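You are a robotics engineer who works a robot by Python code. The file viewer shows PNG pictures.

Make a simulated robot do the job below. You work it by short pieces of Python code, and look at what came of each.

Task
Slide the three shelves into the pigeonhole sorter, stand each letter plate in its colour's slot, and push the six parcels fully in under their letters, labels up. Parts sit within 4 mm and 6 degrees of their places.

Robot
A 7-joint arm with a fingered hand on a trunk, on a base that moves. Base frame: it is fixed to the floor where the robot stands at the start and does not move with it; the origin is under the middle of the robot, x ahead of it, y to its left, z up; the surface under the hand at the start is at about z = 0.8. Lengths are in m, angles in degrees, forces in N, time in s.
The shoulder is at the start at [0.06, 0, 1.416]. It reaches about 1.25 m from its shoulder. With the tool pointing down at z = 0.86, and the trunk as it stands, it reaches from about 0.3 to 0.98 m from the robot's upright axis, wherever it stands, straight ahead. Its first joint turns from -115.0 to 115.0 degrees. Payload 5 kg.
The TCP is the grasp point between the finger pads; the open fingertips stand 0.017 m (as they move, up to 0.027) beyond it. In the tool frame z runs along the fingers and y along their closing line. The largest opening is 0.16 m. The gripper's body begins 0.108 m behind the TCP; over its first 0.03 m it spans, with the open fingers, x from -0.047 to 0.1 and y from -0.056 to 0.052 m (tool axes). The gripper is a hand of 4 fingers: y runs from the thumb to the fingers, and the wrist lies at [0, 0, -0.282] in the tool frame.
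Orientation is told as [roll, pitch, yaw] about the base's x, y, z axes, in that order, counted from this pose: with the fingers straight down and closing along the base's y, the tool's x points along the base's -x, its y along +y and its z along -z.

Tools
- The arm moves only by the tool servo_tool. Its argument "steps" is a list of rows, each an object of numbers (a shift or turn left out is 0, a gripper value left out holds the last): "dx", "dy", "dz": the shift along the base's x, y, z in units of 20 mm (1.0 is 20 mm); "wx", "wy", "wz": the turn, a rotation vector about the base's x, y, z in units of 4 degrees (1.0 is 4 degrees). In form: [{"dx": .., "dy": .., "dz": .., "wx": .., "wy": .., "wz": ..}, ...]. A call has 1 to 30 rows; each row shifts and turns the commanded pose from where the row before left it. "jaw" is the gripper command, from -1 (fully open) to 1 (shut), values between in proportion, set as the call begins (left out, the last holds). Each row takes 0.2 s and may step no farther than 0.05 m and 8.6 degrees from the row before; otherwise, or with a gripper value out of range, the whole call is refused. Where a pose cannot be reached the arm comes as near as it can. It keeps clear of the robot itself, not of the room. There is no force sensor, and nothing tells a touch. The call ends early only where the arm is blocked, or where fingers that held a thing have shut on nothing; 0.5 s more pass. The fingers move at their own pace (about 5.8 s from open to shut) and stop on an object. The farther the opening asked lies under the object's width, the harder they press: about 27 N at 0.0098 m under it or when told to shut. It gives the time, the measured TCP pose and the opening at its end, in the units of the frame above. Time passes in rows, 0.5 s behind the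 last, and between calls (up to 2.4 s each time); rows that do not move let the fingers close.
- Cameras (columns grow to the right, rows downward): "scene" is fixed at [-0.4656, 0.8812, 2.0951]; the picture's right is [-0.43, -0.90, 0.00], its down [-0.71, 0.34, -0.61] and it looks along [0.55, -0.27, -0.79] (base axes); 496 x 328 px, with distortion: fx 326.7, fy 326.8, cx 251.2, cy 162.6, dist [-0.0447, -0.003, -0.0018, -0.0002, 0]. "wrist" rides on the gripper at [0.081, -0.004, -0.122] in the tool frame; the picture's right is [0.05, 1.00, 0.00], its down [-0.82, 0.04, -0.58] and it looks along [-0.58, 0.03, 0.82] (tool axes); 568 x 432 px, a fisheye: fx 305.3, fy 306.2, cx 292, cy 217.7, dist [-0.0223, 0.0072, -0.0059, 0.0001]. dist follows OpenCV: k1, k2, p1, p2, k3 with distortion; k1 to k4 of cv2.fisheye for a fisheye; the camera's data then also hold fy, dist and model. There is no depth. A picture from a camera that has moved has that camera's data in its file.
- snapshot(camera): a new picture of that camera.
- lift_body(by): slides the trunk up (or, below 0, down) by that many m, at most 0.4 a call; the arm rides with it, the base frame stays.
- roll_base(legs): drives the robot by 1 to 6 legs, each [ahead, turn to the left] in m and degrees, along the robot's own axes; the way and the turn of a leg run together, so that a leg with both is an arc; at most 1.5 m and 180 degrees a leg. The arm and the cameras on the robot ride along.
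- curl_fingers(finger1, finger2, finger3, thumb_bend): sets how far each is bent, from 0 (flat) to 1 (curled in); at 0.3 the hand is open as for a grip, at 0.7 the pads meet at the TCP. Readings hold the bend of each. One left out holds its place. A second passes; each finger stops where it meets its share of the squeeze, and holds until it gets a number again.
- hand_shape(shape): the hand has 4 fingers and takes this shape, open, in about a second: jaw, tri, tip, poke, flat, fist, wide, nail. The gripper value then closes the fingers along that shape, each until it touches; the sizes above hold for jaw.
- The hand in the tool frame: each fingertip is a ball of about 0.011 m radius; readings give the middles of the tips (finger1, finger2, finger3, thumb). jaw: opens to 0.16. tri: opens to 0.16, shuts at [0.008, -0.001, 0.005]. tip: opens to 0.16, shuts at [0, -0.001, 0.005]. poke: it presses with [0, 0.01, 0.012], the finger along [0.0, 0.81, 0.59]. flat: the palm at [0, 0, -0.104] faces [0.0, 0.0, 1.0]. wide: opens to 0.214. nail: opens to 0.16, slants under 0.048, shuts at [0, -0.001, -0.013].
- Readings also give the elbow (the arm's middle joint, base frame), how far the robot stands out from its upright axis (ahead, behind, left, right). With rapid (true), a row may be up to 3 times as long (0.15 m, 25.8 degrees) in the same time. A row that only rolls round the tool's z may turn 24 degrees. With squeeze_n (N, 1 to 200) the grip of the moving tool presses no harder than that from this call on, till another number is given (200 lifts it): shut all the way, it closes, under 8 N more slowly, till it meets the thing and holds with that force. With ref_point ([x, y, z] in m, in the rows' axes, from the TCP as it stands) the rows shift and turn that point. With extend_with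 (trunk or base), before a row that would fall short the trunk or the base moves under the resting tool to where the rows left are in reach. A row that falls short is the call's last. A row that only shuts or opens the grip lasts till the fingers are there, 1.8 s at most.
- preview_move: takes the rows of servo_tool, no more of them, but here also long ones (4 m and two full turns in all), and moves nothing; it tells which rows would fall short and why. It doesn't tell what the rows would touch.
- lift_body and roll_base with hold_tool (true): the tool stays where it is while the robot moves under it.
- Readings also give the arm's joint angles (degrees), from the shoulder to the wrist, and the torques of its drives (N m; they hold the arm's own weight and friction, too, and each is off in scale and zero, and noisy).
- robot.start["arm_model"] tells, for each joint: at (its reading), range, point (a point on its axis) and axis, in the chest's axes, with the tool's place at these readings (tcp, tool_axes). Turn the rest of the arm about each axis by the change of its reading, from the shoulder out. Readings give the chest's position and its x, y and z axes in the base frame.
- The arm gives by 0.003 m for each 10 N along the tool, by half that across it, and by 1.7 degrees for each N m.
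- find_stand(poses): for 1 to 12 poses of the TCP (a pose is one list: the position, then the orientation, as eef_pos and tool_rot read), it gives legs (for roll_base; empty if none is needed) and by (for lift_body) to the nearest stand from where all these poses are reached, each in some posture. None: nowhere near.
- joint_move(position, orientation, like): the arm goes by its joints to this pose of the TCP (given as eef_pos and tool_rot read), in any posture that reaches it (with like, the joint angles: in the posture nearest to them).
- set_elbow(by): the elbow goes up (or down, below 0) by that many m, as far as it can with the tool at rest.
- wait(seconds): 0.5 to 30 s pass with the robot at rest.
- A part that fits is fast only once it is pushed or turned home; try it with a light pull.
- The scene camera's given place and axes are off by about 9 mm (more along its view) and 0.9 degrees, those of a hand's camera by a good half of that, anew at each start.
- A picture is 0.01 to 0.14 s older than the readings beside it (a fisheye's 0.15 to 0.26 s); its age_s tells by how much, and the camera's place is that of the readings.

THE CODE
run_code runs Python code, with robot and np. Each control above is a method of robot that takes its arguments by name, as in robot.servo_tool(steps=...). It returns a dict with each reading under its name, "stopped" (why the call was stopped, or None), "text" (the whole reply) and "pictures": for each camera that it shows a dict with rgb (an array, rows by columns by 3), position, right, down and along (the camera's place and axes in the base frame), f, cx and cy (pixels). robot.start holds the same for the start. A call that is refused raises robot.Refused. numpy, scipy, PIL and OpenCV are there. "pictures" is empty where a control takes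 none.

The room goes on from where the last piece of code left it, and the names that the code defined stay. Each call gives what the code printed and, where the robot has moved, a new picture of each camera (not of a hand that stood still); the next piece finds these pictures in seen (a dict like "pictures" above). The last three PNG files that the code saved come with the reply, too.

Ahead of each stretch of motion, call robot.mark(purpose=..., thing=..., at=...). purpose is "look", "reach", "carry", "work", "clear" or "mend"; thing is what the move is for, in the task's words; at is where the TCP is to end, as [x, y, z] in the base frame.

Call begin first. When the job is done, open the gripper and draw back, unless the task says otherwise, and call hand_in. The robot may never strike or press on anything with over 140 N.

Request:
begin()

```text
The code runs in /workdir/runs/start0.
time_s: 0.0
eef_pos: [0.6835, 0.2768, 1.2527]
tool_rot: [0.0, 0.0, 0.0]
grip_width: 0.1597
shape: jaw
bend: [0.3, 0.3, 0.3, 0.3]
fingertips: [[0.0302, 0.0893, 0.0072], [0.0001, 0.0896, 0.0072], [-0.0296, 0.0901, 0.0072], [0.0001, -0.0918, 0.0039]]
joint angles: [-15.1, 33.8, 11.9, 98.7, -8.9, 48.4, -59.1]
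joint torques: [-2.32, -41.17, 4.95, -14.96, -0.31, -0.24, 0.54]
elbow: [0.3594, 0.089, 1.8078]
trunk travel left (down, up): [-0.771, 0.219]
robot x, y, heading: [-0.0026, -0.0019, -0.1]
stands out: [0.751, 0.31, 0.418, 0.35]
chest position: [0.0002, -0.0003, 1.4156]
chest axes: [[1.0, 0.0, -0.0001], [0.0, 1.0, -0.0002], [0.0001, 0.0002, 1.0]]
at 0 s; pictures: scene, wrist
```

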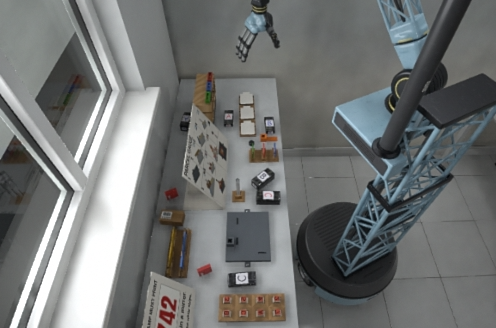

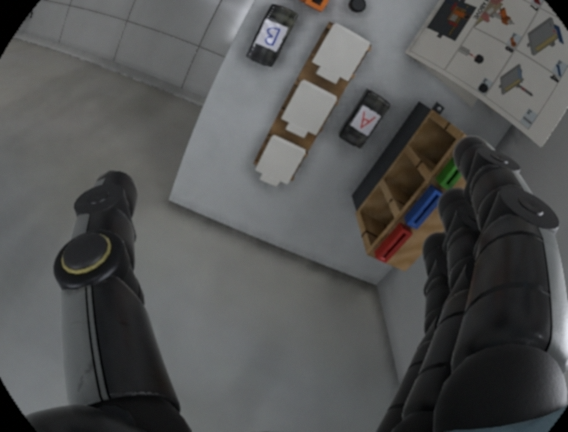

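```python
import cv2, json
from PIL import Image
print(robot.start.keys())
for k,v in robot.start.items():
    if k not in ('pictures','text'): print(k,v)
for c,p in robot.start['pictures'].items():
    print(c,{k:v for k,v in p.items() if k!='rgb'})
def up(img,name,box=None,s=3):
    if box is not None:
        x0,y0,x1,y1=box; img=img[y0:y1,x0:x1]
    im=cv2.resize(img,None,fx=s,fy=s,interpolation=cv2.INTER_CUBIC)
    Image.fromarray(im).save(name)
P=robot.start['pictures']
up(P['scene']['rgb'],'a.png',(130,50,320,328),5)
up(P['wrist']['rgb'],'b.png',(220,0,568,290),4)
```

```text
dict_keys(['stopped', 'text', 'time_s', 'eef_pos', 'tool_rot', 'grip_width', 'shape', 'bend', 'fingertips', 'joint angles', 'joint torques', 'elbow', 'trunk travel left (down, up)', 'robot x, y, heading', 'stands out', 'chest position', 'chest axes', 'pictures', 'arm_model'])
stopped None
time_s 0.0
eef_pos [0.6835, 0.2768, 1.2527]
tool_rot [0.0, 0.0, 0.0]
grip_width 0.1597
shape jaw
bend [0.3, 0.3, 0.3, 0.3]
fingertips [[0.0302, 0.0893, 0.0072], [0.0001, 0.0896, 0.0072], [-0.0296, 0.0901, 0.0072], [0.0001, -0.0918, 0.0039]]
joint angles [-15.1, 33.8, 11.9, 98.7, -8.9, 48.4, -59.1]
joint torques [-2.32, -41.17, 4.95, -14.96, -0.31, -0.24, 0.54]
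elbow [0.3594, 0.089, 1.8078]
trunk travel left (down, up) [-0.771, 0.219]
robot x, y, heading [-0.0026, -0.0019, -0.1]
stands out [0.751, 0.31, 0.418, 0.35]
chest position [0.0002, -0.0003, 1.4156]
chest axes [[1.0, 0.0, -0.0001], [0.0, 1.0, -0.0002], [0.0001, 0.0002, 1.0]]
arm_model {'at': [-15.1, 33.8, 11.9, 98.74, -8.87, 48.37, -59.06], 'range': [[-112.0, 112.0], [-18.0, 155.0], [-147.0, 147.0], [2.0, 147.0], [-164.0, 164.0], [-115.0, 115.0], [-172.0, 172.0]], 'point': [[0.0599, -0.0003, -0.0999], [0.0599, -0.0003, 0.0001], [0.1403, 0.0214, 0.1245], [0.3596, 0.0897, 0.3914], [0.4819, 0.1552, 0.3254], [0.6828, 0.2756, 0.1173], [0.6829, 0.2756, 0.0473]], 'axis': [[0.0001, 0.0002, -1.0], [-0.2604, 0.9655, 0.0002], [0.537, 0.1447, 0.8311], [-0.4202, 0.9001, 0.1148], [0.6414, 0.3841, -0.6641], [-0.5142, 0.8577, -0.0005], [0.0005, -0.0003, -1.0]], 'slides': [False, False, False, False, False, False, False], 'tcp': [0.683, 0.2755, -0.1644], 'tool_axes': [[-1.0, -0.0001, -0.0005], [-0.0001, 1.0, -0.0003], [0.0005, -0.0003, -1.0]]}
scene {'position': array([-0.4656,  0.8812,  2.0951]), 'right': array([-0.4327, -0.9015,  0.    ]), 'down': array([-0.7116,  0.3416, -0.6139]), 'along': array([ 0.5535, -0.2657, -0.7894]), 'f': 326.7, 'cx': 251.2, 'cy': 162.6, 'fy': 326.8, 'dist': array([-0.0447, -0.003 , -0.0018, -0.0002,  0.    ]), 'model': 'radial', 'age_s': 0.056}
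wrist {'position': array([0.6016, 0.2712, 1.3756]), 'right': array([-0.0512,  0.9987, -0.0011]), 'down': array([0.8163, 0.0425, 0.5761]), 'along': array([ 0.5754,  0.0286, -0.8174]), 'f': 305.3, 'cx': 292.0, 'cy': 217.7, 'fy': 306.2, 'dist': array([-0.0223,  0.0072, -0.0059,  0.0001]), 'model': 'fisheye', 'age_s': 0.258}
at 0 s; pictures: a.png, b.png
```

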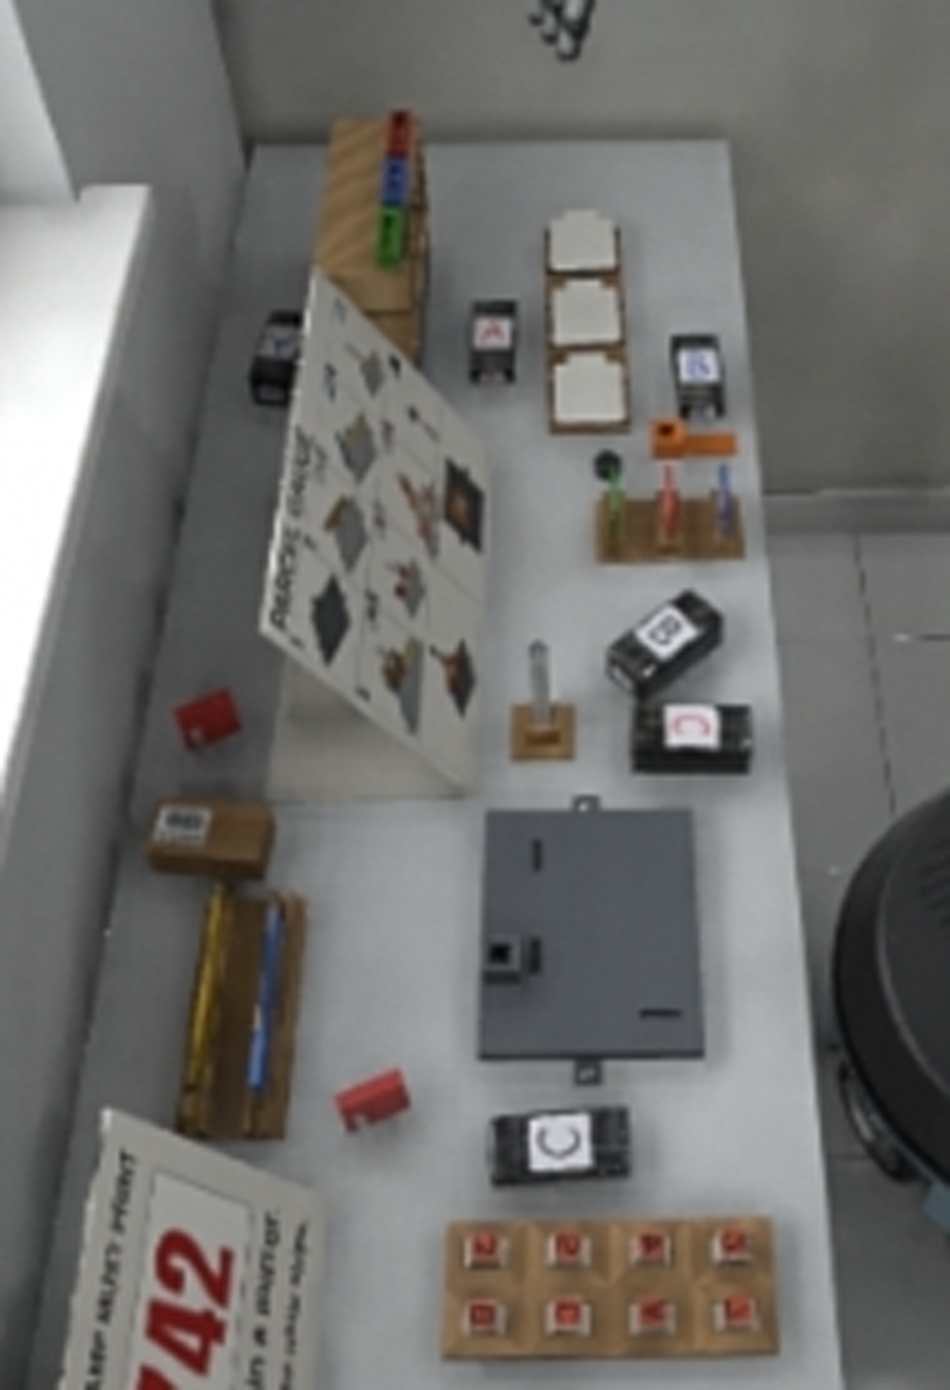

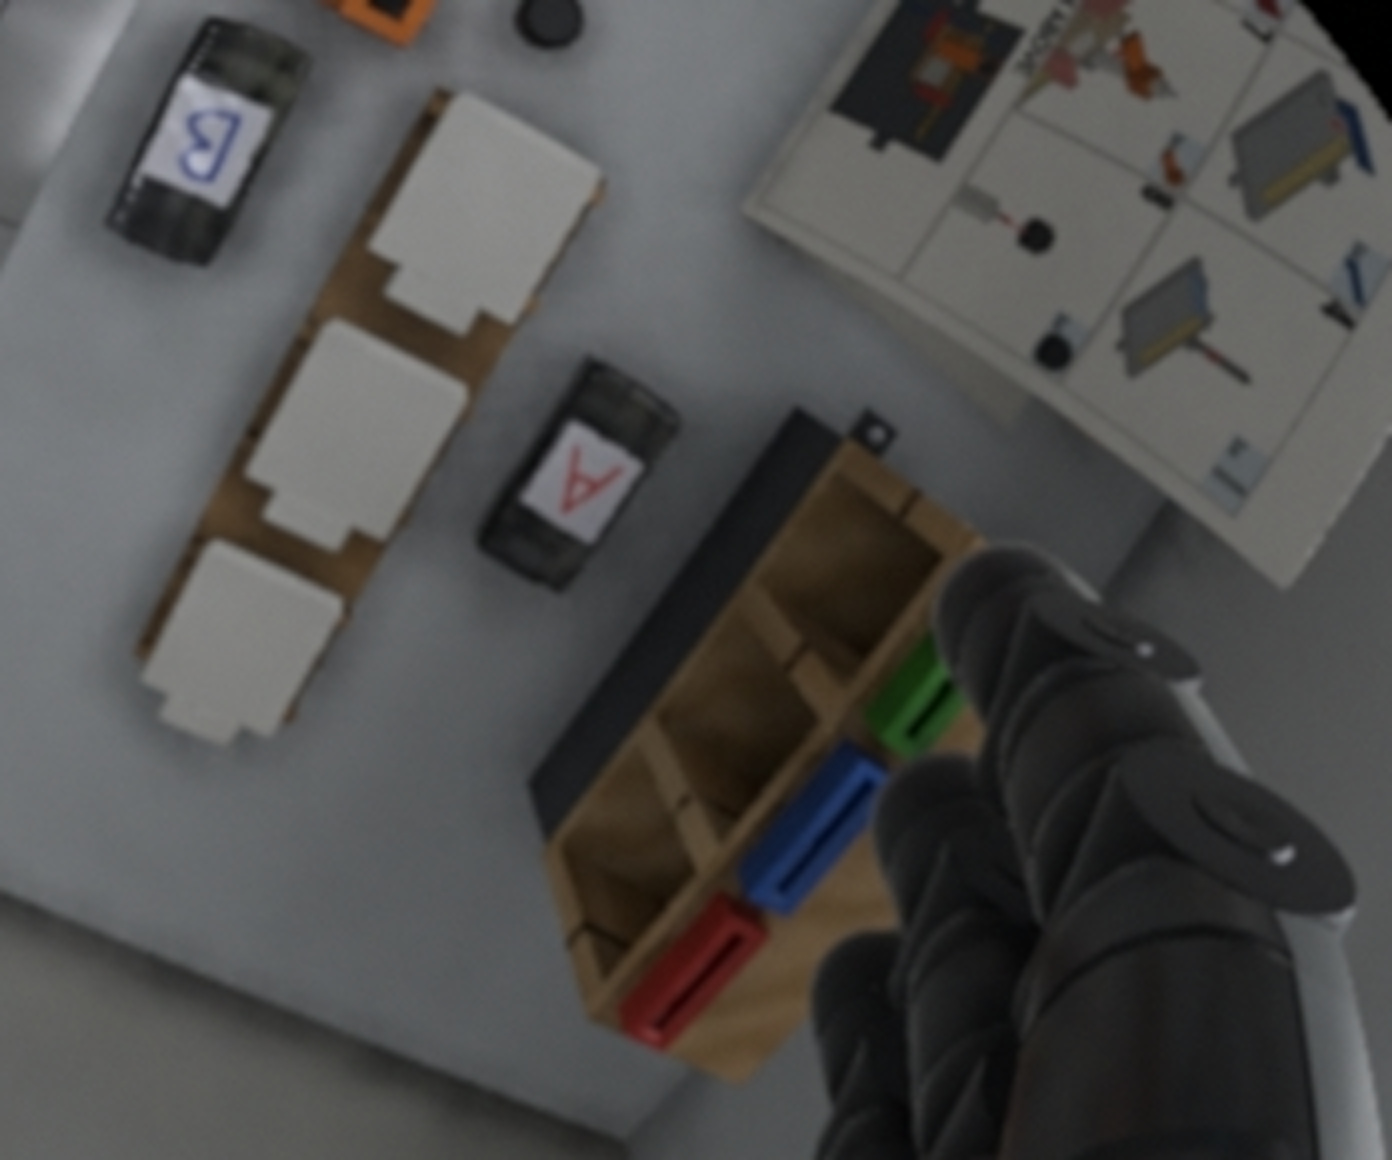

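```python
from scipy.spatial.transform import Rotation as Rot
def camR(p): return np.array([p['right'],p['down'],p['along']],float)
def proj(p,X):
    X=np.asarray(X,float); sh=X.shape[:-1]
    c=(X.reshape(-1,3)-p['position'])@camR(p).T
    d=p['dist']
    if p['model']=='fisheye':
        r=np.hypot(c[:,0],c[:,1]); th=np.arctan2(r,c[:,2])
        td=th*(1+d[0]*th**2+d[1]*th**4+d[2]*th**6+d[3]*th**8)
        x=c[:,0]/np.maximum(r,1e-12)*td; y=c[:,1]/np.maximum(r,1e-12)*td
        bad=th>1.35
    else:
        a=c[:,0]/c[:,2]; b=c[:,1]/c[:,2]; r2=a*a+b*b
        k=1+d[0]*r2+d[1]*r2**2+d[4]*r2**3
        x=a*k+2*d[2]*a*b+d[3]*(r2+2*a*a); y=b*k+d[2]*(r2+2*b*b)+2*d[3]*a*b
        bad=(c[:,2]<=0)|(r2>2)
    uv=np.stack([p['f']*x+p['cx'],p['fy']*y+p['cy']],-1)
    uv[bad]=-1e4
    return uv.reshape(sh+(2,))
def ray(p,uv):
    uv=np.asarray(uv,float).reshape(-1,1,2)
    K=np.array([[p['f'],0,p['cx']],[0,p['fy'],p['cy']],[0,0,1.]])
    if p['model']=='fisheye': n=cv2.fisheye.undistortPoints(uv,K,np.array(p['dist']))
    else: n=cv2.undistortPoints(uv,K,np.array(p['dist']))
    n=n.reshape(-1,2); d=np.c_[n,np.ones(len(n))]@np.linalg.inv(camR(p)).T
    return d/np.linalg.norm(d,axis=1,keepdims=True)
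def onz(p,uv,z):
    d=ray(p,uv); t=(z-p['position'][2])/d[:,2]
    return p['position']+d*t[:,None]
def tri(obs):
    A=np.zeros((3,3)); b=np.zeros(3)
    for p,uv in obs:
        d=ray(p,uv)[0]; M=np.eye(3)-np.outer(d,d); A+=M; b+=M@p['position']
    X=np.linalg.solve(A,b)
    return X,[np.round(proj(p,X)-np.array(uv),1) for p,uv in obs]
def avg(cam,n=8):
    ims=[robot.snapshot(camera=cam)['pictures'][cam] for i in range(n)]
    p=dict(ims[-1]); a=np.array([i['rgb'].astype(np.float32) for i in ims])
    p['rgbf']=a.mean(0); p['rgb']=np.clip(a.mean(0)+.5,0,255).astype(np.uint8); p['sd']=a.std(0).mean()
    return p
def ortho(p,z,xr,yr,res=0.001,name=None,grid=0.05,gain=1):
    # picture up = +x, left = +y
    xs=np.arange(xr[1],xr[0],-res); ys=np.arange(yr[1],yr[0],-res)
    X,Y=np.meshgrid(xs,ys,indexing='ij')
    uv=proj(p,np.stack([X,Y,np.full_like(X,z)],-1)).astype(np.float32)
    im=cv2.remap(p['rgb'],uv[...,0],uv[...,1],cv2.INTER_CUBIC)
    im=np.clip(im*float(gain),0,255).astype(np.uint8)
    for gx in np.arange(np.ceil(xr[0]/grid)*grid,xr[1],grid):
        r=int(round((xr[1]-gx)/res)); cv2.putText(im,'%.2f'%gx,(0,r),0,0.4,(255,255,0),1)
        for gy in np.arange(np.ceil(yr[0]/grid)*grid,yr[1],grid):
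            c=int(round((yr[1]-gy)/res)); cv2.drawMarker(im,(c,r),(0,255,255),0,5)
    for gy in np.arange(np.ceil(yr[0]/grid)*grid,yr[1],grid):
        c=int(round((yr[1]-gy)/res)); cv2.putText(im,'%.2f'%gy,(c-14,10),0,0.4,(255,255,0),1)
    if name: Image.fromarray(im).save(name)
    return im
np.set_printoptions(precision=4,suppress=True,linewidth=160)
S0=avg('scene',12); W0=avg('wrist',12)
print(S0['sd'],W0['sd'],W0['position'])
r=robot.snapshot(camera='scene'); print(r['text'])
ortho(S0,0.8,(-0.4,1.1),(0.0,1.2),0.0012,'a.png',0.1)
ortho(W0,0.8,(0.4,1.15),(0.0,0.8),0.0007,'b.png',0.05,1.3)
```

```text
0.73633593 4.0538197 [0.6016 0.2712 1.3756]
taken
at 0 s; pictures: a.png, b.png
```

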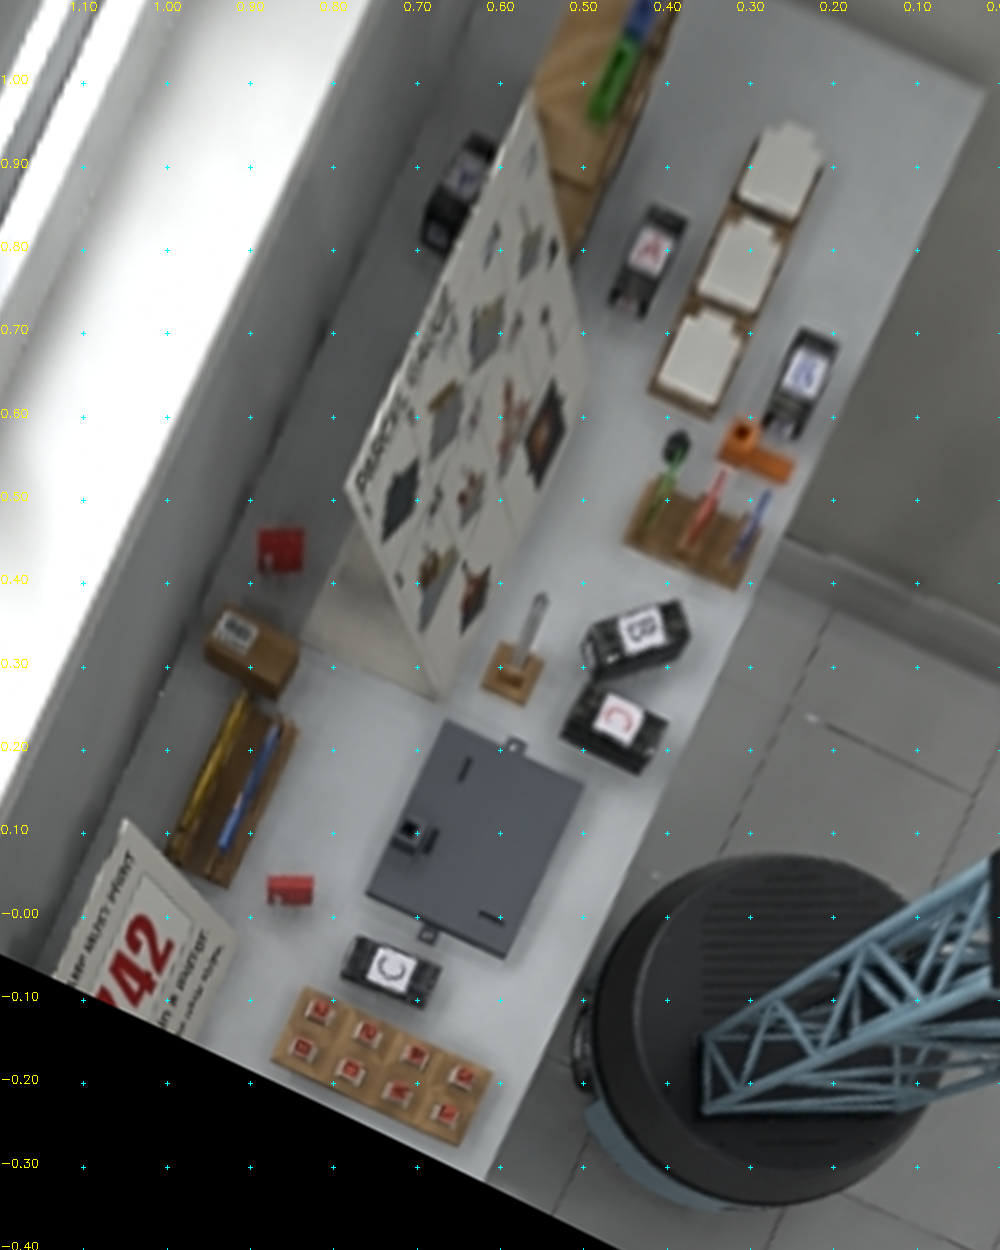

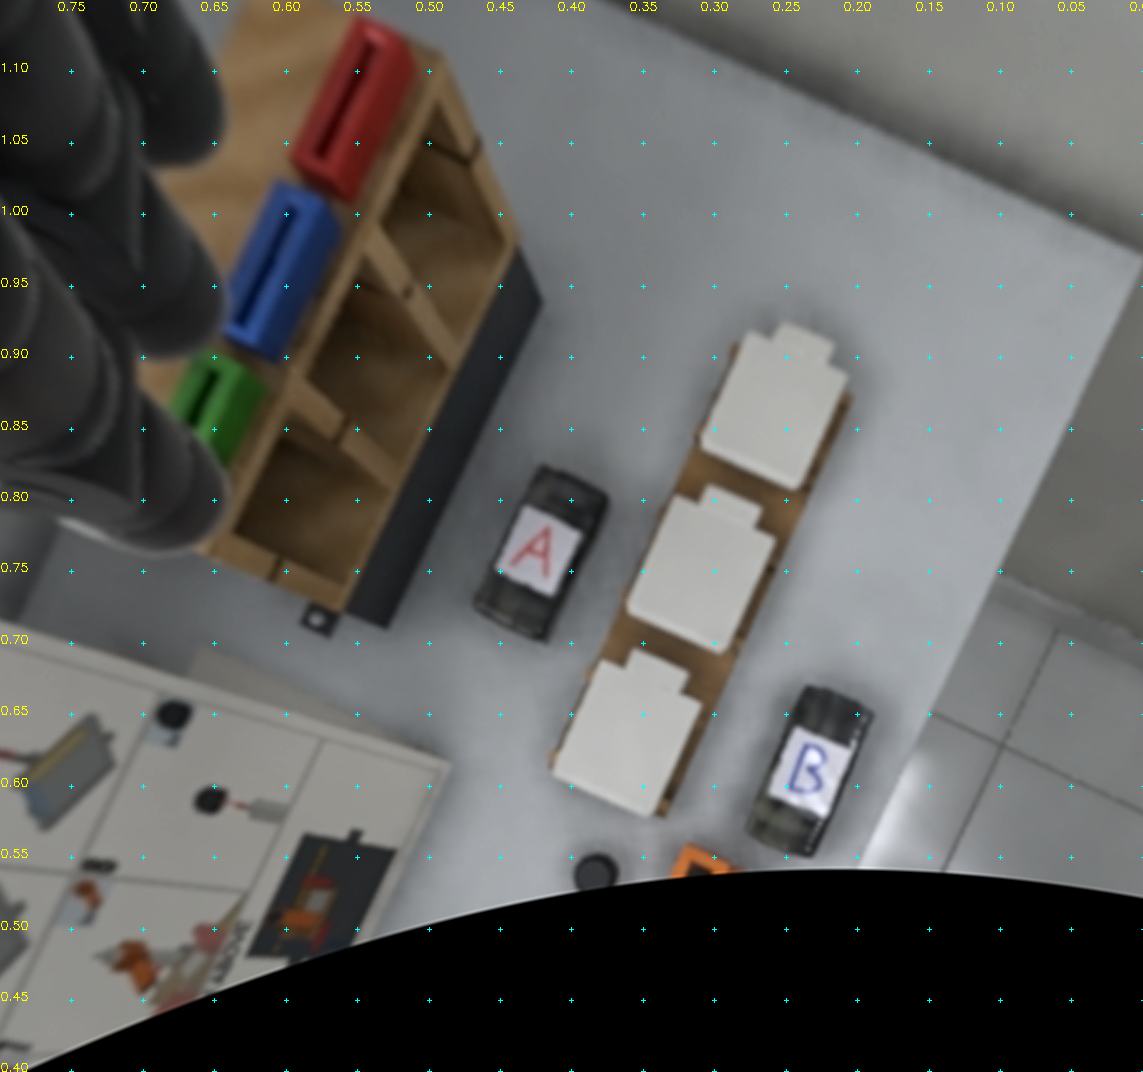

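```python
TH=np.radians(-25.64)
def setframe(th):
    global TH,U,V,Z,T
    TH=th; U=np.array([np.cos(th),np.sin(th),0]); V=np.array([-np.sin(th),np.cos(th),0]); Z=np.array([0,0,1.]); T=np.c_[U,V,Z]
setframe(TH)
def B(q): return np.asarray(q,float)@T.T   # table -> base
def Q(x): return np.asarray(x,float)@T     # base -> table
def orthoT(p,z,ur,vr,res=0.001,name=None,grid=0.05,gain=1):
    us=np.arange(ur[0],ur[1],res); vs=np.arange(vr[1],vr[0],-res)
    Vv,Uu=np.meshgrid(vs,us,indexing='ij')
    uv=proj(p,B(np.stack([Uu,Vv,np.full_like(Uu,z)],-1))).astype(np.float32)
    im=cv2.remap(p['rgb'],uv[...,0],uv[...,1],cv2.INTER_CUBIC)
    im=np.clip(im*float(gain),0,255).astype(np.uint8)
    for gv in np.arange(np.ceil(vr[0]/grid)*grid,vr[1],grid):
        r=int(round((vr[1]-gv)/res)); cv2.putText(im,'%.2f'%gv,(0,r),0,0.4,(255,255,0),1)
        for gu in np.arange(np.ceil(ur[0]/grid)*grid,ur[1],grid):
            c=int(round((gu-ur[0])/res)); cv2.drawMarker(im,(c,r),(0,255,255),0,5)
    for gu in np.arange(np.ceil(ur[0]/grid)*grid,ur[1],grid):
        c=int(round((gu-ur[0])/res)); cv2.putText(im,'%.2f'%gu,(c-14,10),0,0.4,(255,255,0),1)
    if name: Image.fromarray(im).save(name)
    return im
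orthoT(S0,0.8,(-0.6,1.0),(0.3,1.1),0.001,'a.png',0.1)
up(S0['rgb'],'b.png',(220,0,300,75),10)
up(np.clip(S0['rgbf']*1.5,0,255).astype(np.uint8),'c.png',(170,65,290,175),10)
```

```text
at 0 s; pictures: a.png, b.png, c.png
```

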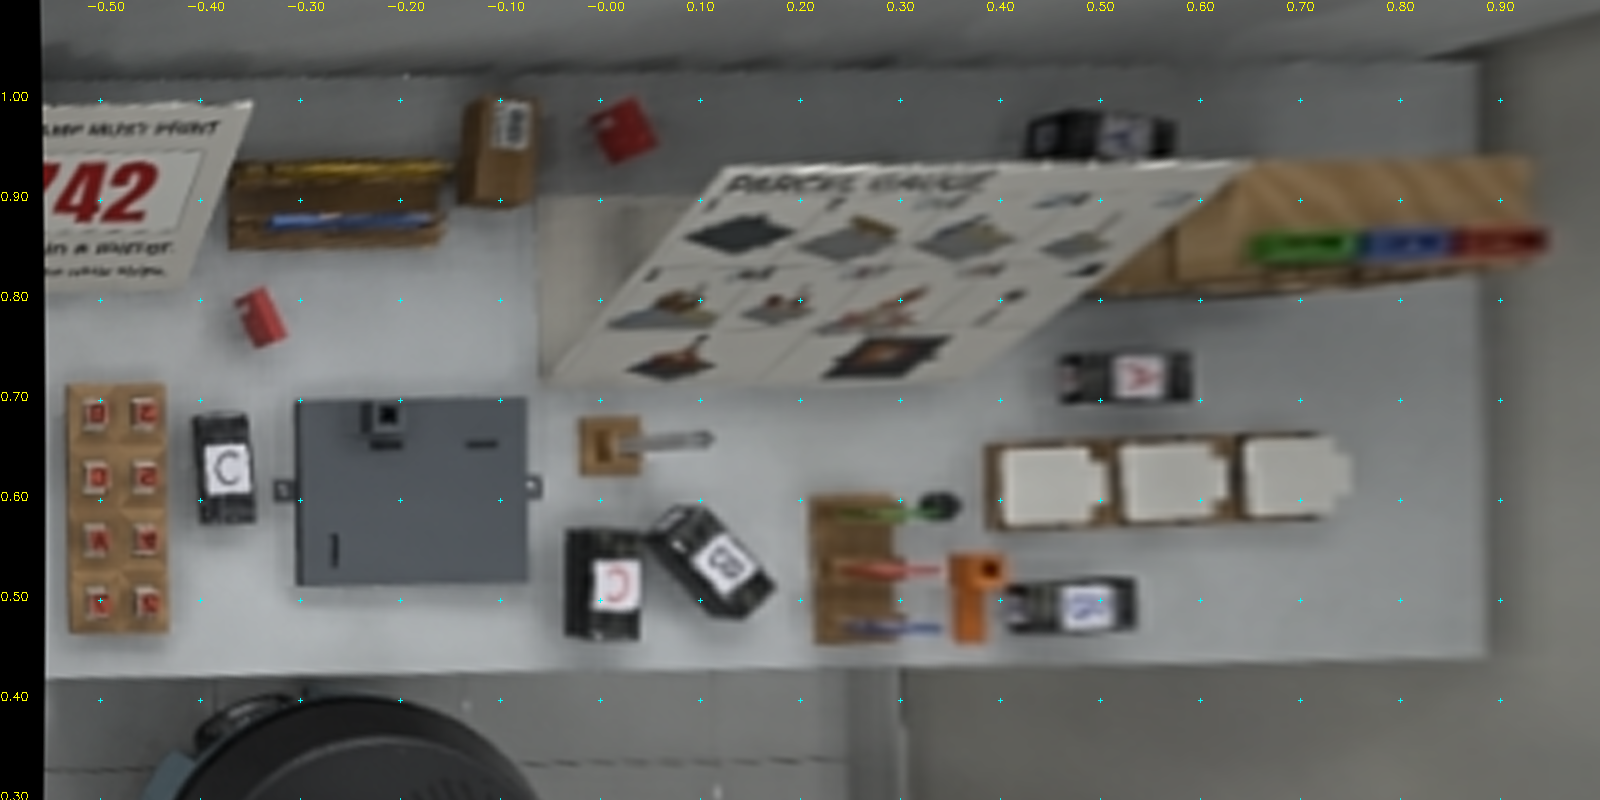

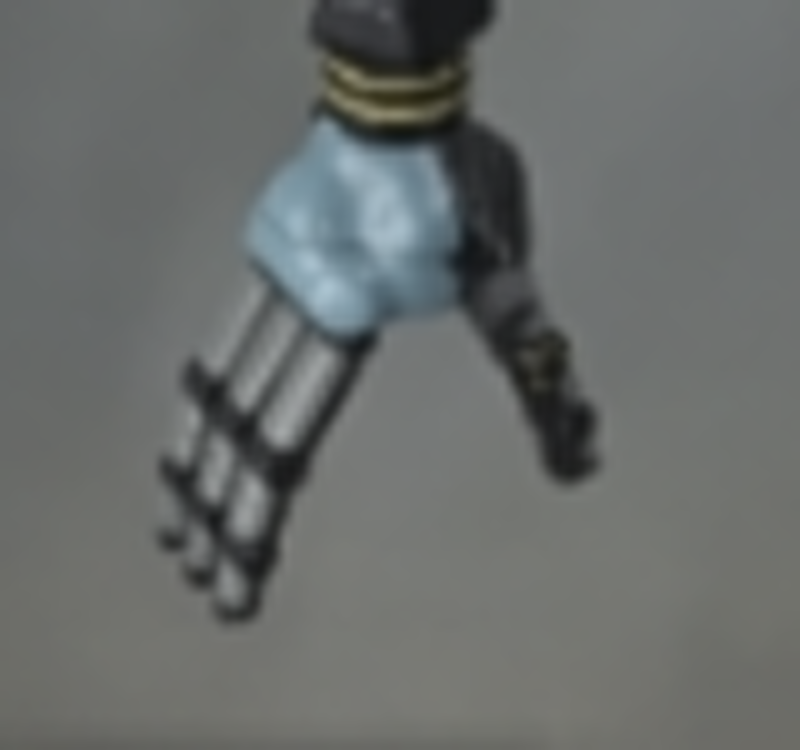

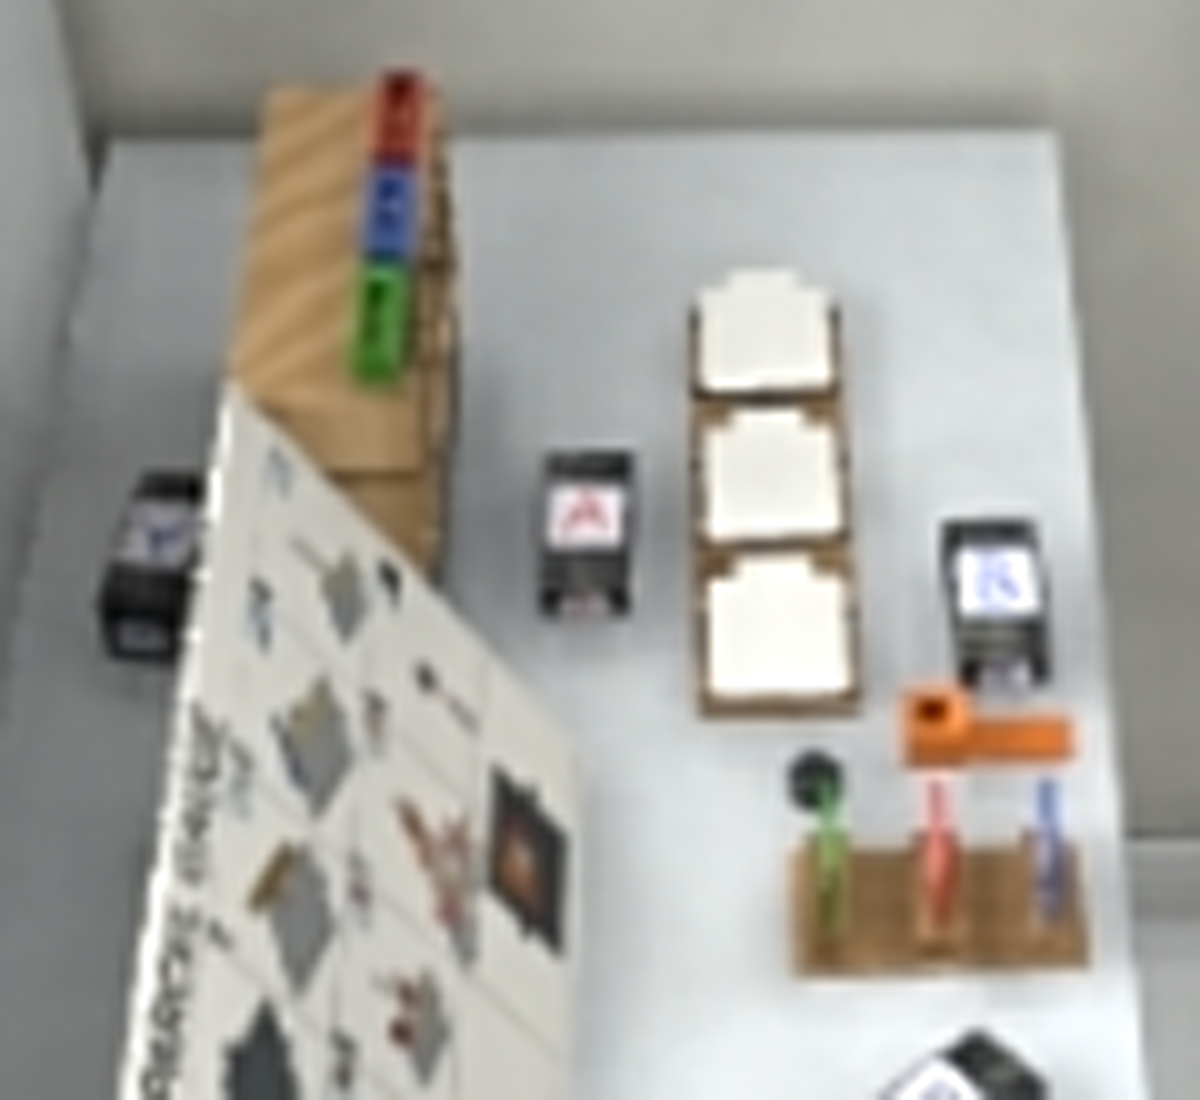

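```python
up(S0['rgb'],'a.png',None,3)
print('cam',Q(S0['position']),Q(W0['position']))
print('floor/wall',Q(onz(S0,[(290,156),(350,155),(480,153)],0)))
print('floor/wall wrist',Q(onz(W0,[(40,43),(120,72),(200,100)],0)))
print('table corners wrist',Q(onz(W0,[(169,201),(376,285),(252,2),(511,127)],0.8)))
print('table corners scene',Q(onz(S0,[(275.5,78),(181,79)],0.8)))
def s(x,y): return (170+x/10-.5,65+y/10-.5)
def w(x,y): return (220+x/4-.375,y/4-.375)
for n,a,b in [('tablecorner',(275.5,78),(169,201)),('tablecorner2',(181,79),(376,285)),('sorter top back right',s(268,90),w(740,1085)),('sorter top front right',s(440,90),w(592,1018)),('board top right',s(232,380),w(1285,588)),
  ('shelf1 near-left back',s(707,696),w(603,175)),('shelf1 near-left front',s(845,694),w(462,92)),('shelf3 tab back',s(735,272),w(228,745)),('shelf3 tab front',s(797,270),w(160,715)),('shelf3 l back',s(703,390),w(343,600)),('shelf3 l front',s(833,388),w(215,540)),('A',s(586,515),w(581,482)),('B',s(995,580),w(205,142)),('knob',s(815,778),w(549,15))]:
    X,e=tri([(S0,a),(W0,b)]); print(n,Q(X),e)
up(np.clip(W0['rgbf']*1.6,0,255).astype(np.uint8),'b.png',None,2.5)
```

```text
cam [-0.8011  0.593   2.0951] [0.425  0.5048 1.3756]
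floor/wall [[ 0.8973  0.2725  0.    ]
 [ 0.9077 -0.228   0.    ]
 [ 0.9286 -1.3563  0.    ]]
floor/wall wrist [[ 0.9141 -0.7987  0.    ]
 [ 0.9186 -0.181   0.    ]
 [ 0.8954  0.2716  0.    ]]
table corners wrist [[0.8783 0.4208 0.8   ]
 [0.8733 1.0237 0.8   ]
 [0.4074 0.4141 0.8   ]
 [0.3085 1.0245 0.8   ]]
table corners scene [[0.8815 0.4397 0.8   ]
 [0.8728 1.0352 0.8   ]]
tablecorner [0.8646 0.4323 0.8151] [array([ 1.5, -0.3]), array([3.7, 1. ])]
tablecorner2 [0.8858 1.0379 0.7872] [array([0.2, 0.3]), array([0.1, 0.8])]
sorter top back right [0.6783 0.8921 0.9825] [array([0.4, 0.7]), array([0.5, 2.1])]
sorter top front right [0.6773 0.7968 0.9828] [array([0.5, 0.7]), array([0.8, 2.4])]
board top right [0.3472 0.8612 1.0669] [array([0.8, 0.9]), array([1.6, 3.6])]
shelf1 near-left back [0.3744 0.6419 0.8245] [array([1.7, 0.5]), array([4. , 3.5])]
shelf1 near-left front [0.3753 0.5692 0.8269] [array([1.7, 0.2]), array([4.3, 3.1])]
shelf3 tab back [0.7154 0.6331 0.8235] [array([1.4, 0.6]), array([3.1, 3.2])]
shelf3 tab front [0.714  0.5949 0.8269] [array([1.7, 0.5]), array([3.8, 3.3])]
shelf3 l back [0.6185 0.6484 0.8173] [array([1.8, 0.7]), array([3.9, 3.9])]
shelf3 l front [0.6165 0.5755 0.8235] [array([1.4, 0.3]), array([3.5, 2.7])]
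A [0.5053 0.712  0.8275] [array([1.5, 0.8]), array([3.3, 3.8])]
B [0.4481 0.4869 0.8405] [array([ 1.9, -0. ]), array([5.4, 2.7])]
knob [0.3221 0.5843 0.8201] [array([1.9, 0.3]), array([4.5, 3.3])]
at 0 s; pictures: a.png, b.png
```

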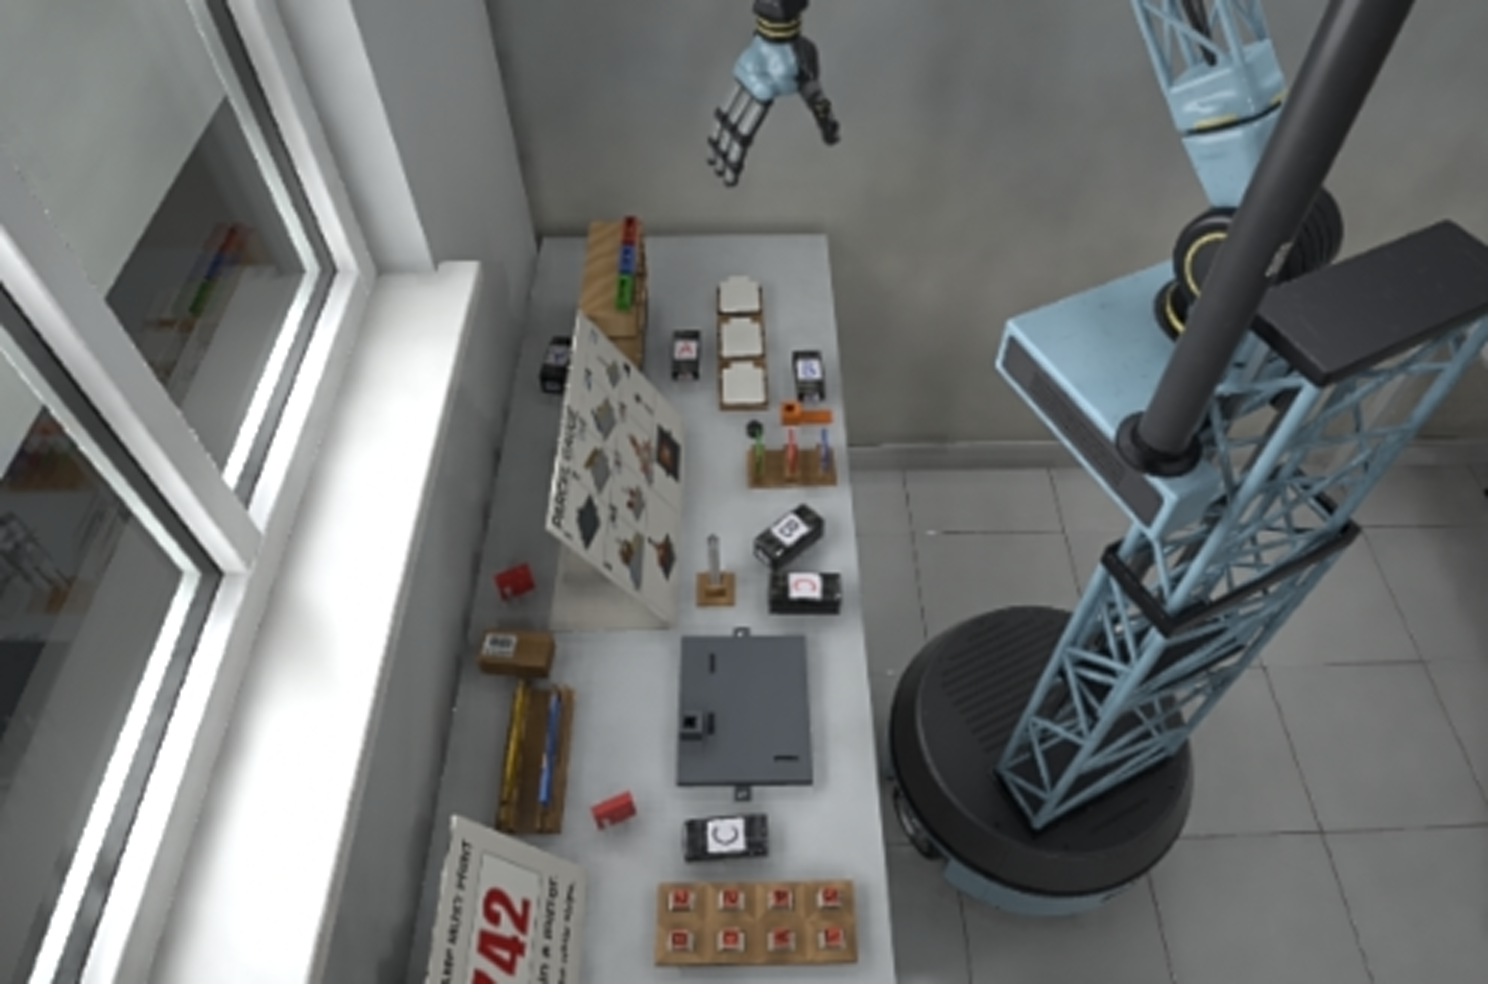

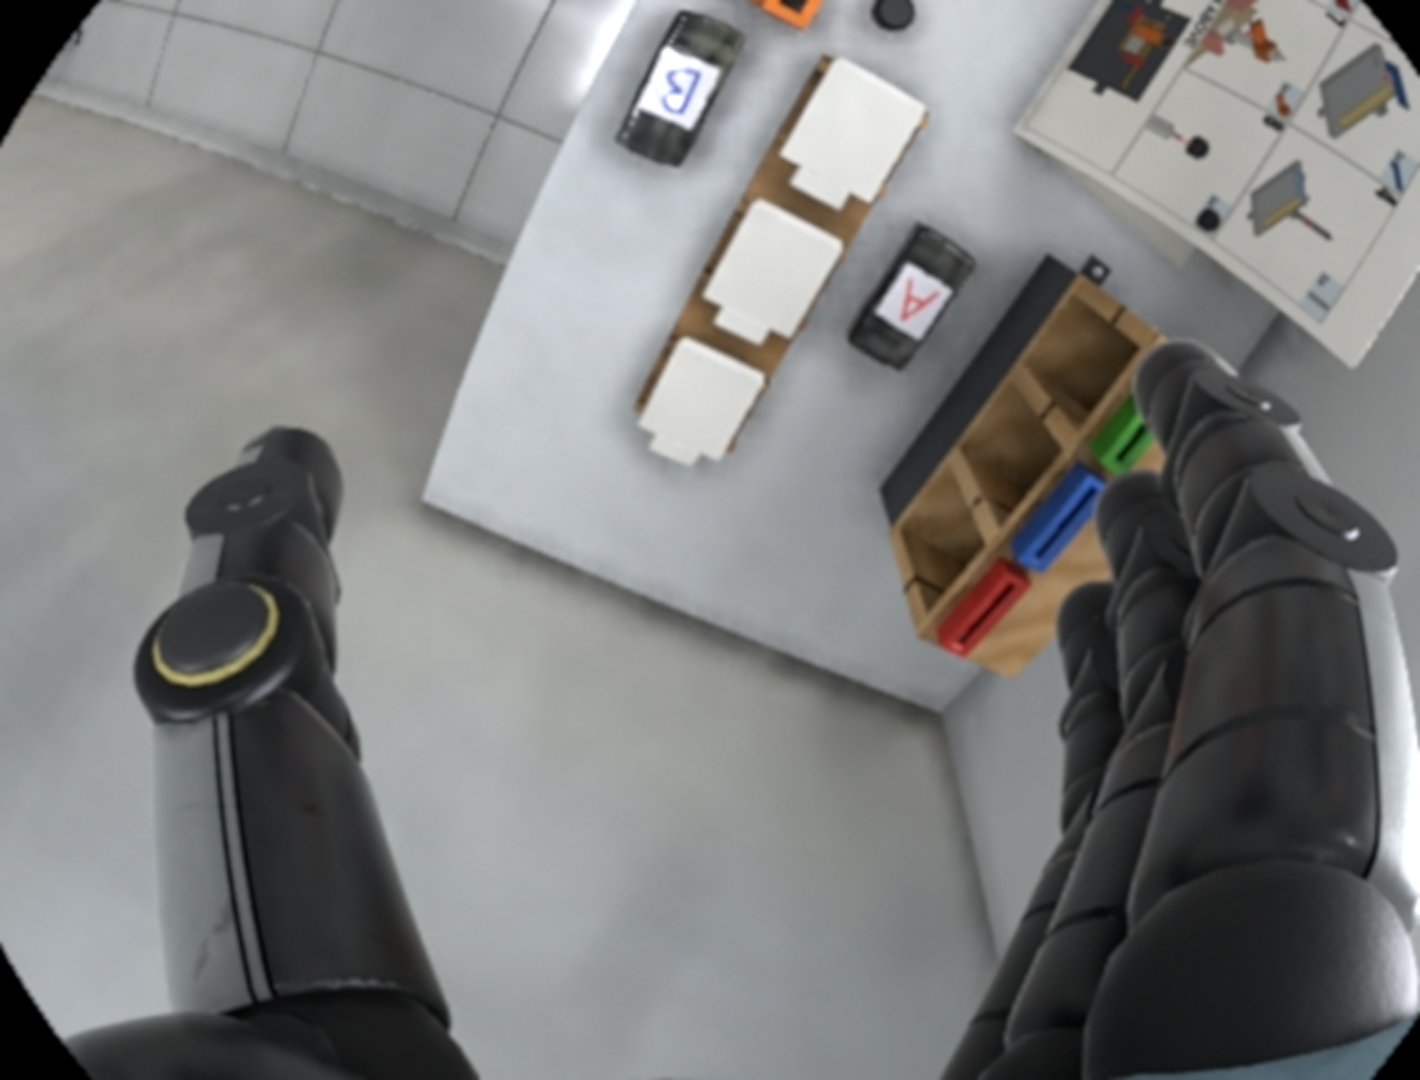

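```python
from scipy.optimize import least_squares
AM=robot.start['arm_model']; q0=np.array(AM['at']); RNG=np.array(AM['range'])
PT=np.array(AM['point']); AX=np.array(AM['axis']); AX/=np.linalg.norm(AX,axis=1,keepdims=True)
R0=np.diag([-1.,1,-1])
def fk(q):
    R=np.eye(3); t=np.zeros(3); pts=[]
    for i in range(7):
        pts.append(R@PT[i]+t)
        Ri=Rot.from_rotvec(AX[i]*np.radians(q[i]-q0[i])).as_matrix()
        t=R@(PT[i]-Ri@PT[i])+t; R=R@Ri
    return R@np.array(AM['tcp'])+t, R@np.array(AM['tool_axes']).T, np.array(pts)
def rpy2R(r): return Rot.from_euler('xyz',r,degrees=True).as_matrix()@R0
def R2rpy(R): return Rot.from_matrix(R@R0.T).as_euler('xyz',degrees=True)
def ori(az,lean=0,side=0):
    # az: 'forward' (-tool x) azimuth in the table frame; lean: fingers tip forward; base-frame matrix
    return T@Rot.from_euler('z',az,degrees=True).as_matrix()@Rot.from_euler('x',side,degrees=True).as_matrix()@Rot.from_euler('y',-lean,degrees=True).as_matrix()@R0
def ik(pT,R,stand,seed=None):
    su,sv,hd,h=stand
    Rc=T@Rot.from_euler('z',hd,degrees=True).as_matrix(); c=B([su,sv,h])
    p=Rc.T@(B(pT)-c); Rr=Rc.T@R
    best=None
    for sd in ([seed] if seed is not None else [np.array([-np.degrees(np.arctan2(p[1],p[0])),45,0,95,0,40,j]) for j in (-120,0,120)]):
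        sd=np.clip(sd,RNG[:,0]+1,RNG[:,1]-1)
        def f(q):
            x,Rx,_=fk(q); return np.r_[(x-p)*1000,Rot.from_matrix(Rx@Rr.T).as_rotvec()*300,q[2]*0.01]
        r=least_squares(f,sd,bounds=(RNG[:,0],RNG[:,1]),max_nfev=60)
        if best is None or r.cost<best.cost: best=r
    return np.round(best.x), round(float(np.linalg.norm(best.fun[:6])),1), Q(Rc@fk(best.x)[2][3]+c).round(2)
for stand in [(0.35,0.03,70,1.416),(0.48,0.03,70,1.416)]:
    print(stand)
    for n,p,o in [('s1',(0.47,0.61,0.83),(180,20)),('s2',(0.59,0.61,0.83),(180,20)),('s3',(0.71,0.61,0.83),(180,15)),('s3',(0.71,0.61,0.83),(180,0)),('ins',(0.55,0.75,0.9),(90,20)),('ins',(0.64,0.75,0.83),(90,35)),('rear',(0.48,0.95,0.83),(90,0)),('rear',(0.48,0.95,0.83),(0,0)),('C',(-0.38,0.6,0.83),(90,30))]:
        print(n,*ik(p,ori(*o),stand))
def onv(p,uv,v):
    d=Q(ray(p,uv)); o=Q(p['position']); return o+d*((v-o[1])/d[:,1])[:,None]
def onu(p,uv,u):
    d=Q(ray(p,uv)); o=Q(p['position']); return o+d*((u-o[0])/d[:,0])[:,None]
a=onv(S0,[(437/3,263/3)],1.045); print(a, Q(onz(S0,[(480/3,262/3),(308/3,980/3)],a[0,2])))
```

```text
(0.35, 0.03, 70, 1.416)
s1 [  0.  69.  -0. 106.  60.  22. 101.] 0.0 [0.54 0.54 1.55]
s2 [ 11.  71.   0.  99.  40.  27. 110.] 0.0 [0.62 0.5  1.54]
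s3 [ 18.  72.   0.  91.  25.  29. 119.] 0.0 [0.67 0.47 1.53]
s3 [ 11.  69.  -2.  98.   8.  13. 140.] 0.0 [0.62 0.5  1.55]
ins [ -3.  63.  -0. 106. -38. -10. -69.] 0.0 [0.51 0.53 1.61]
ins [  8.  73.  -0. 102. -32. -31. -86.] 0.0 [0.6  0.52 1.52]
rear [-13.  88.  -0.  44.  -0.  48. -97.] 0.0 [0.43 0.58 1.39]
rear [-13.  88.  -0.  44.  -0.  48.  -7.] 0.0 [0.43 0.58 1.39]
C [-84.  88.   0.  50. -48.  37.  11.] 0.0 [-0.08  0.31  1.39]
(0.48, 0.03, 70, 1.416)
s1 [-13.  69.   0. 111. -98. -20. -89.] 0.0 [0.56 0.56 1.56]
s2 [ -0.  69.  -0. 107.  61.  22. 100.] 0.0 [0.66 0.54 1.55]
s3 [  9.  69.   0. 102.  39.  20. 113.] 0.0 [0.73 0.51 1.55]
s3 [  0.  68.  -2. 107.  19.   6. 141.] 0.0 [0.67 0.53 1.57]
ins [-15.  62.   0. 110.  -8. -12. -86.] 0.0 [0.54 0.54 1.61]
ins [ -5.  73.   0. 109. -15. -36. -91.] 0.0 [0.63 0.56 1.52]
rear [-21.  87.  -0.  47.  -0.  46. -89.] 0.0 [0.49 0.59 1.4 ]
rear [-21.  87.  -0.  47.  -0.  46.   1.] 0.0 [0.49 0.59 1.4 ]
C [-85. 106.  18.  10. -54.  53.  -5.] 40.5 [0.07 0.27 1.24]
[[0.3057 1.045  1.1941]] [[ 0.3074  0.9834  1.1941]
 [-0.6322  0.9725  1.1941]]
at 0 s; pictures: none, as the robot has not moved
```

```python
def show(r):
    global last
    last=r
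    R=rpy2R(r['tool_rot'])
    print('t',r['time_s'],'stop',r['stopped'],'tcpT',Q(r['eef_pos']),'rot',r['tool_rot'],'w',r['grip_width'],'q',r['joint angles'])
robot.mark(purpose='reach',thing='shelves',at=robot.start['eef_pos'])
r=robot.roll_base(legs=[[0.08,-45],[0.24,30],[0.07,55]],hold_tool=True); show(r); print(r['text'])
W1=avg('wrist',8)
print(W1['position'],W0['position'],W1['along'],W0['along'])
```

```text
t 20.0 stop None tcpT [0.4975 0.5456 1.2514] rot [0.1, 0.1, 0.0] w 0.1597 q [-11.5, 14.9, -0.5, 130.5, 0.4, 34.7, -38.4]
time_s: 20.0
eef_pos: [0.6846, 0.2766, 1.2514]
tool_rot: [0.1, 0.1, 0.0]
grip_width: 0.1597
shape: jaw
bend: [0.3, 0.3, 0.3, 0.3]
fingertips: [[0.0301, 0.0901, 0.0068], [-0.0006, 0.0898, 0.0059], [-0.0306, 0.0904, 0.0056], [0.0001, -0.0918, 0.0039]]
joint angles: [-11.5, 14.9, -0.5, 130.5, 0.4, 34.7, -38.4]
joint torques: [-2.59, -26.36, 2.41, -12.9, -0.04, -0.14, 0.46]
elbow: [0.5012, 0.0449, 1.8866]
trunk travel left (down, up): [-0.772, 0.218]
robot x, y, heading: [0.3548, -0.1333, 40.7]
stands out: [0.616, 0.31, 0.418, 0.35]
chest position: [0.3498, -0.1312, 1.4168]
chest axes: [[0.756, 0.6546, 0.0001], [-0.6546, 0.756, -0.0001], [-0.0002, 0.0, 1.0]]
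[0.6026 0.2722 1.375 ] [0.6016 0.2712 1.3756] [ 0.5758  0.0309 -0.817 ] [ 0.5754  0.0286 -0.8174]
at 20 s; pictures: scene, wrist
```

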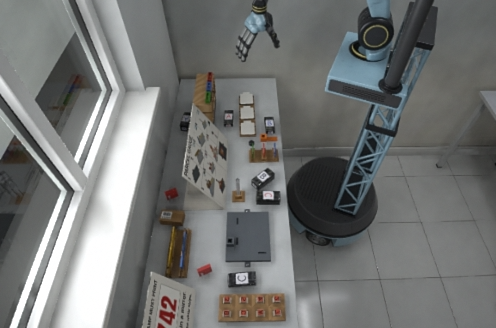

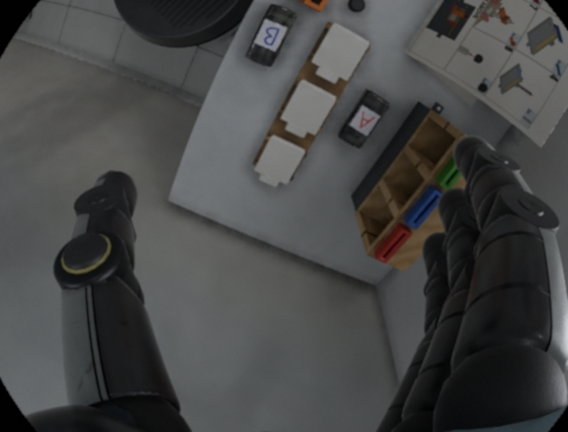

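```python
from scipy.spatial.transform import Slerp
CP=(np.array(robot.start['eef_pos'])+np.array(last['eef_pos']))/2; CR=rpy2R([0.03,0.03,0])
def mkrows(wps,v=0.04,w=7.5,p=None,R=None):
    p=CP.copy() if p is None else p; R=CR.copy() if R is None else R
    rows=[]; poses=[]
    for wp in wps:
        p1=B(wp[0]); R1=R if wp[1] is None else wp[1]; vv=wp[2] if len(wp)>2 else v
        rv=Rot.from_matrix(R1@R.T).as_rotvec(); d=p1-p
        n=max(1,int(np.ceil(max(np.linalg.norm(d)/vv,np.degrees(np.linalg.norm(rv))/w)-1e-6)))
        for i in range(n):
            a=d/n/0.02; b=np.degrees(rv)/n/4
            rows.append(dict(dx=float(a[0]),dy=float(a[1]),dz=float(a[2]),wx=float(b[0]),wy=float(b[1]),wz=float(b[2])))
            poses.append((p+d*(i+1)/n,Rot.from_rotvec(rv*(i+1)/n).as_matrix()@R))
        p,R=p1,R1
    return rows,poses
LOG=[]
def err(r):
    return Q(np.array(r['eef_pos'])-CP)*1000, np.degrees(Q(Rot.from_matrix(rpy2R(r['tool_rot'])@CR.T).as_rotvec()))
def go(wps,v=0.04,w=7.5,**kw):
    global CP,CR
    rows,poses=mkrows(wps,v,w)
    for i in range(0,len(rows),30):
        r=robot.servo_tool(steps=rows[i:i+30],**kw)
        CP,CR=poses[min(i+30,len(rows))-1]
        e=err(r); LOG.append((CP.copy(),CR.copy(),{k:x for k,x in r.items() if k!='pictures'}))
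        if r['stopped'] or np.linalg.norm(e[0])>8:
            show(r); print('!! err',e[0].round(1),e[1].round(2)); print(r['text']); raise RuntimeError('stopped')
    show(r); print('   err mm',e[0].round(1),'deg',e[1].round(2),'tq',r['joint torques'])
    return r
def pv(wps,v=0.08,w=15):
    rows,_=mkrows(wps,v,w); r=robot.preview_move(steps=rows); print(r['text']); return r
VIEWS={}
def view(name,n=10):
    p=avg('wrist',n); p['CP']=CP.copy(); p['CR']=CR.copy(); p['eef']=np.array(last['eef_pos']); p['R']=rpy2R(last['tool_rot']); p['tips']=np.array(last['fingertips']); VIEWS[name]=p; return p
W0.update(CP=CP.copy(),CR=CR.copy(),eef=np.array(robot.start['eef_pos']),R=rpy2R([0,0,0]),tips=np.array(robot.start['fingertips'])); VIEWS['w0']=W0
STAND=(*Q([0.3498,-0.1312,0])[:2],40.9+25.64,1.416); print(STAND)
print(ik((0.55,0.58,0.98),ori(90,12),STAND))
r=pv([((0.55,0.58,0.98),ori(90,12))])
r=pv([((0.55,0.58,0.98),ori(90,12)),((0.52,0.61,0.90),ori(180,20))])
print(r.keys())
```

```text
(np.float64(0.37212766239660394), np.float64(0.03308296962546064), 66.53999999999999, 1.416)
(array([ -4.,  48.,   0., 130., -23., -10., -87.]), 0.0, array([0.53, 0.47, 1.71]))
every row is in reach
fingertips at the last pose, as now bent (base frame): [[0.654, 0.298, 0.968], [0.667, 0.324, 0.974], [0.68, 0.351, 0.98], [0.831, 0.245, 0.976]]
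every row is in reach
fingertips at the last pose, as now bent (base frame): [[0.718, 0.231, 0.884], [0.693, 0.244, 0.894], [0.667, 0.256, 0.905], [0.772, 0.407, 0.896]]
dict_keys(['stopped', 'text', 'every row is in reach', 'fingertips at the last pose, as now bent (base frame)', 'pictures'])
at 20 s; pictures: scene, wrist
```

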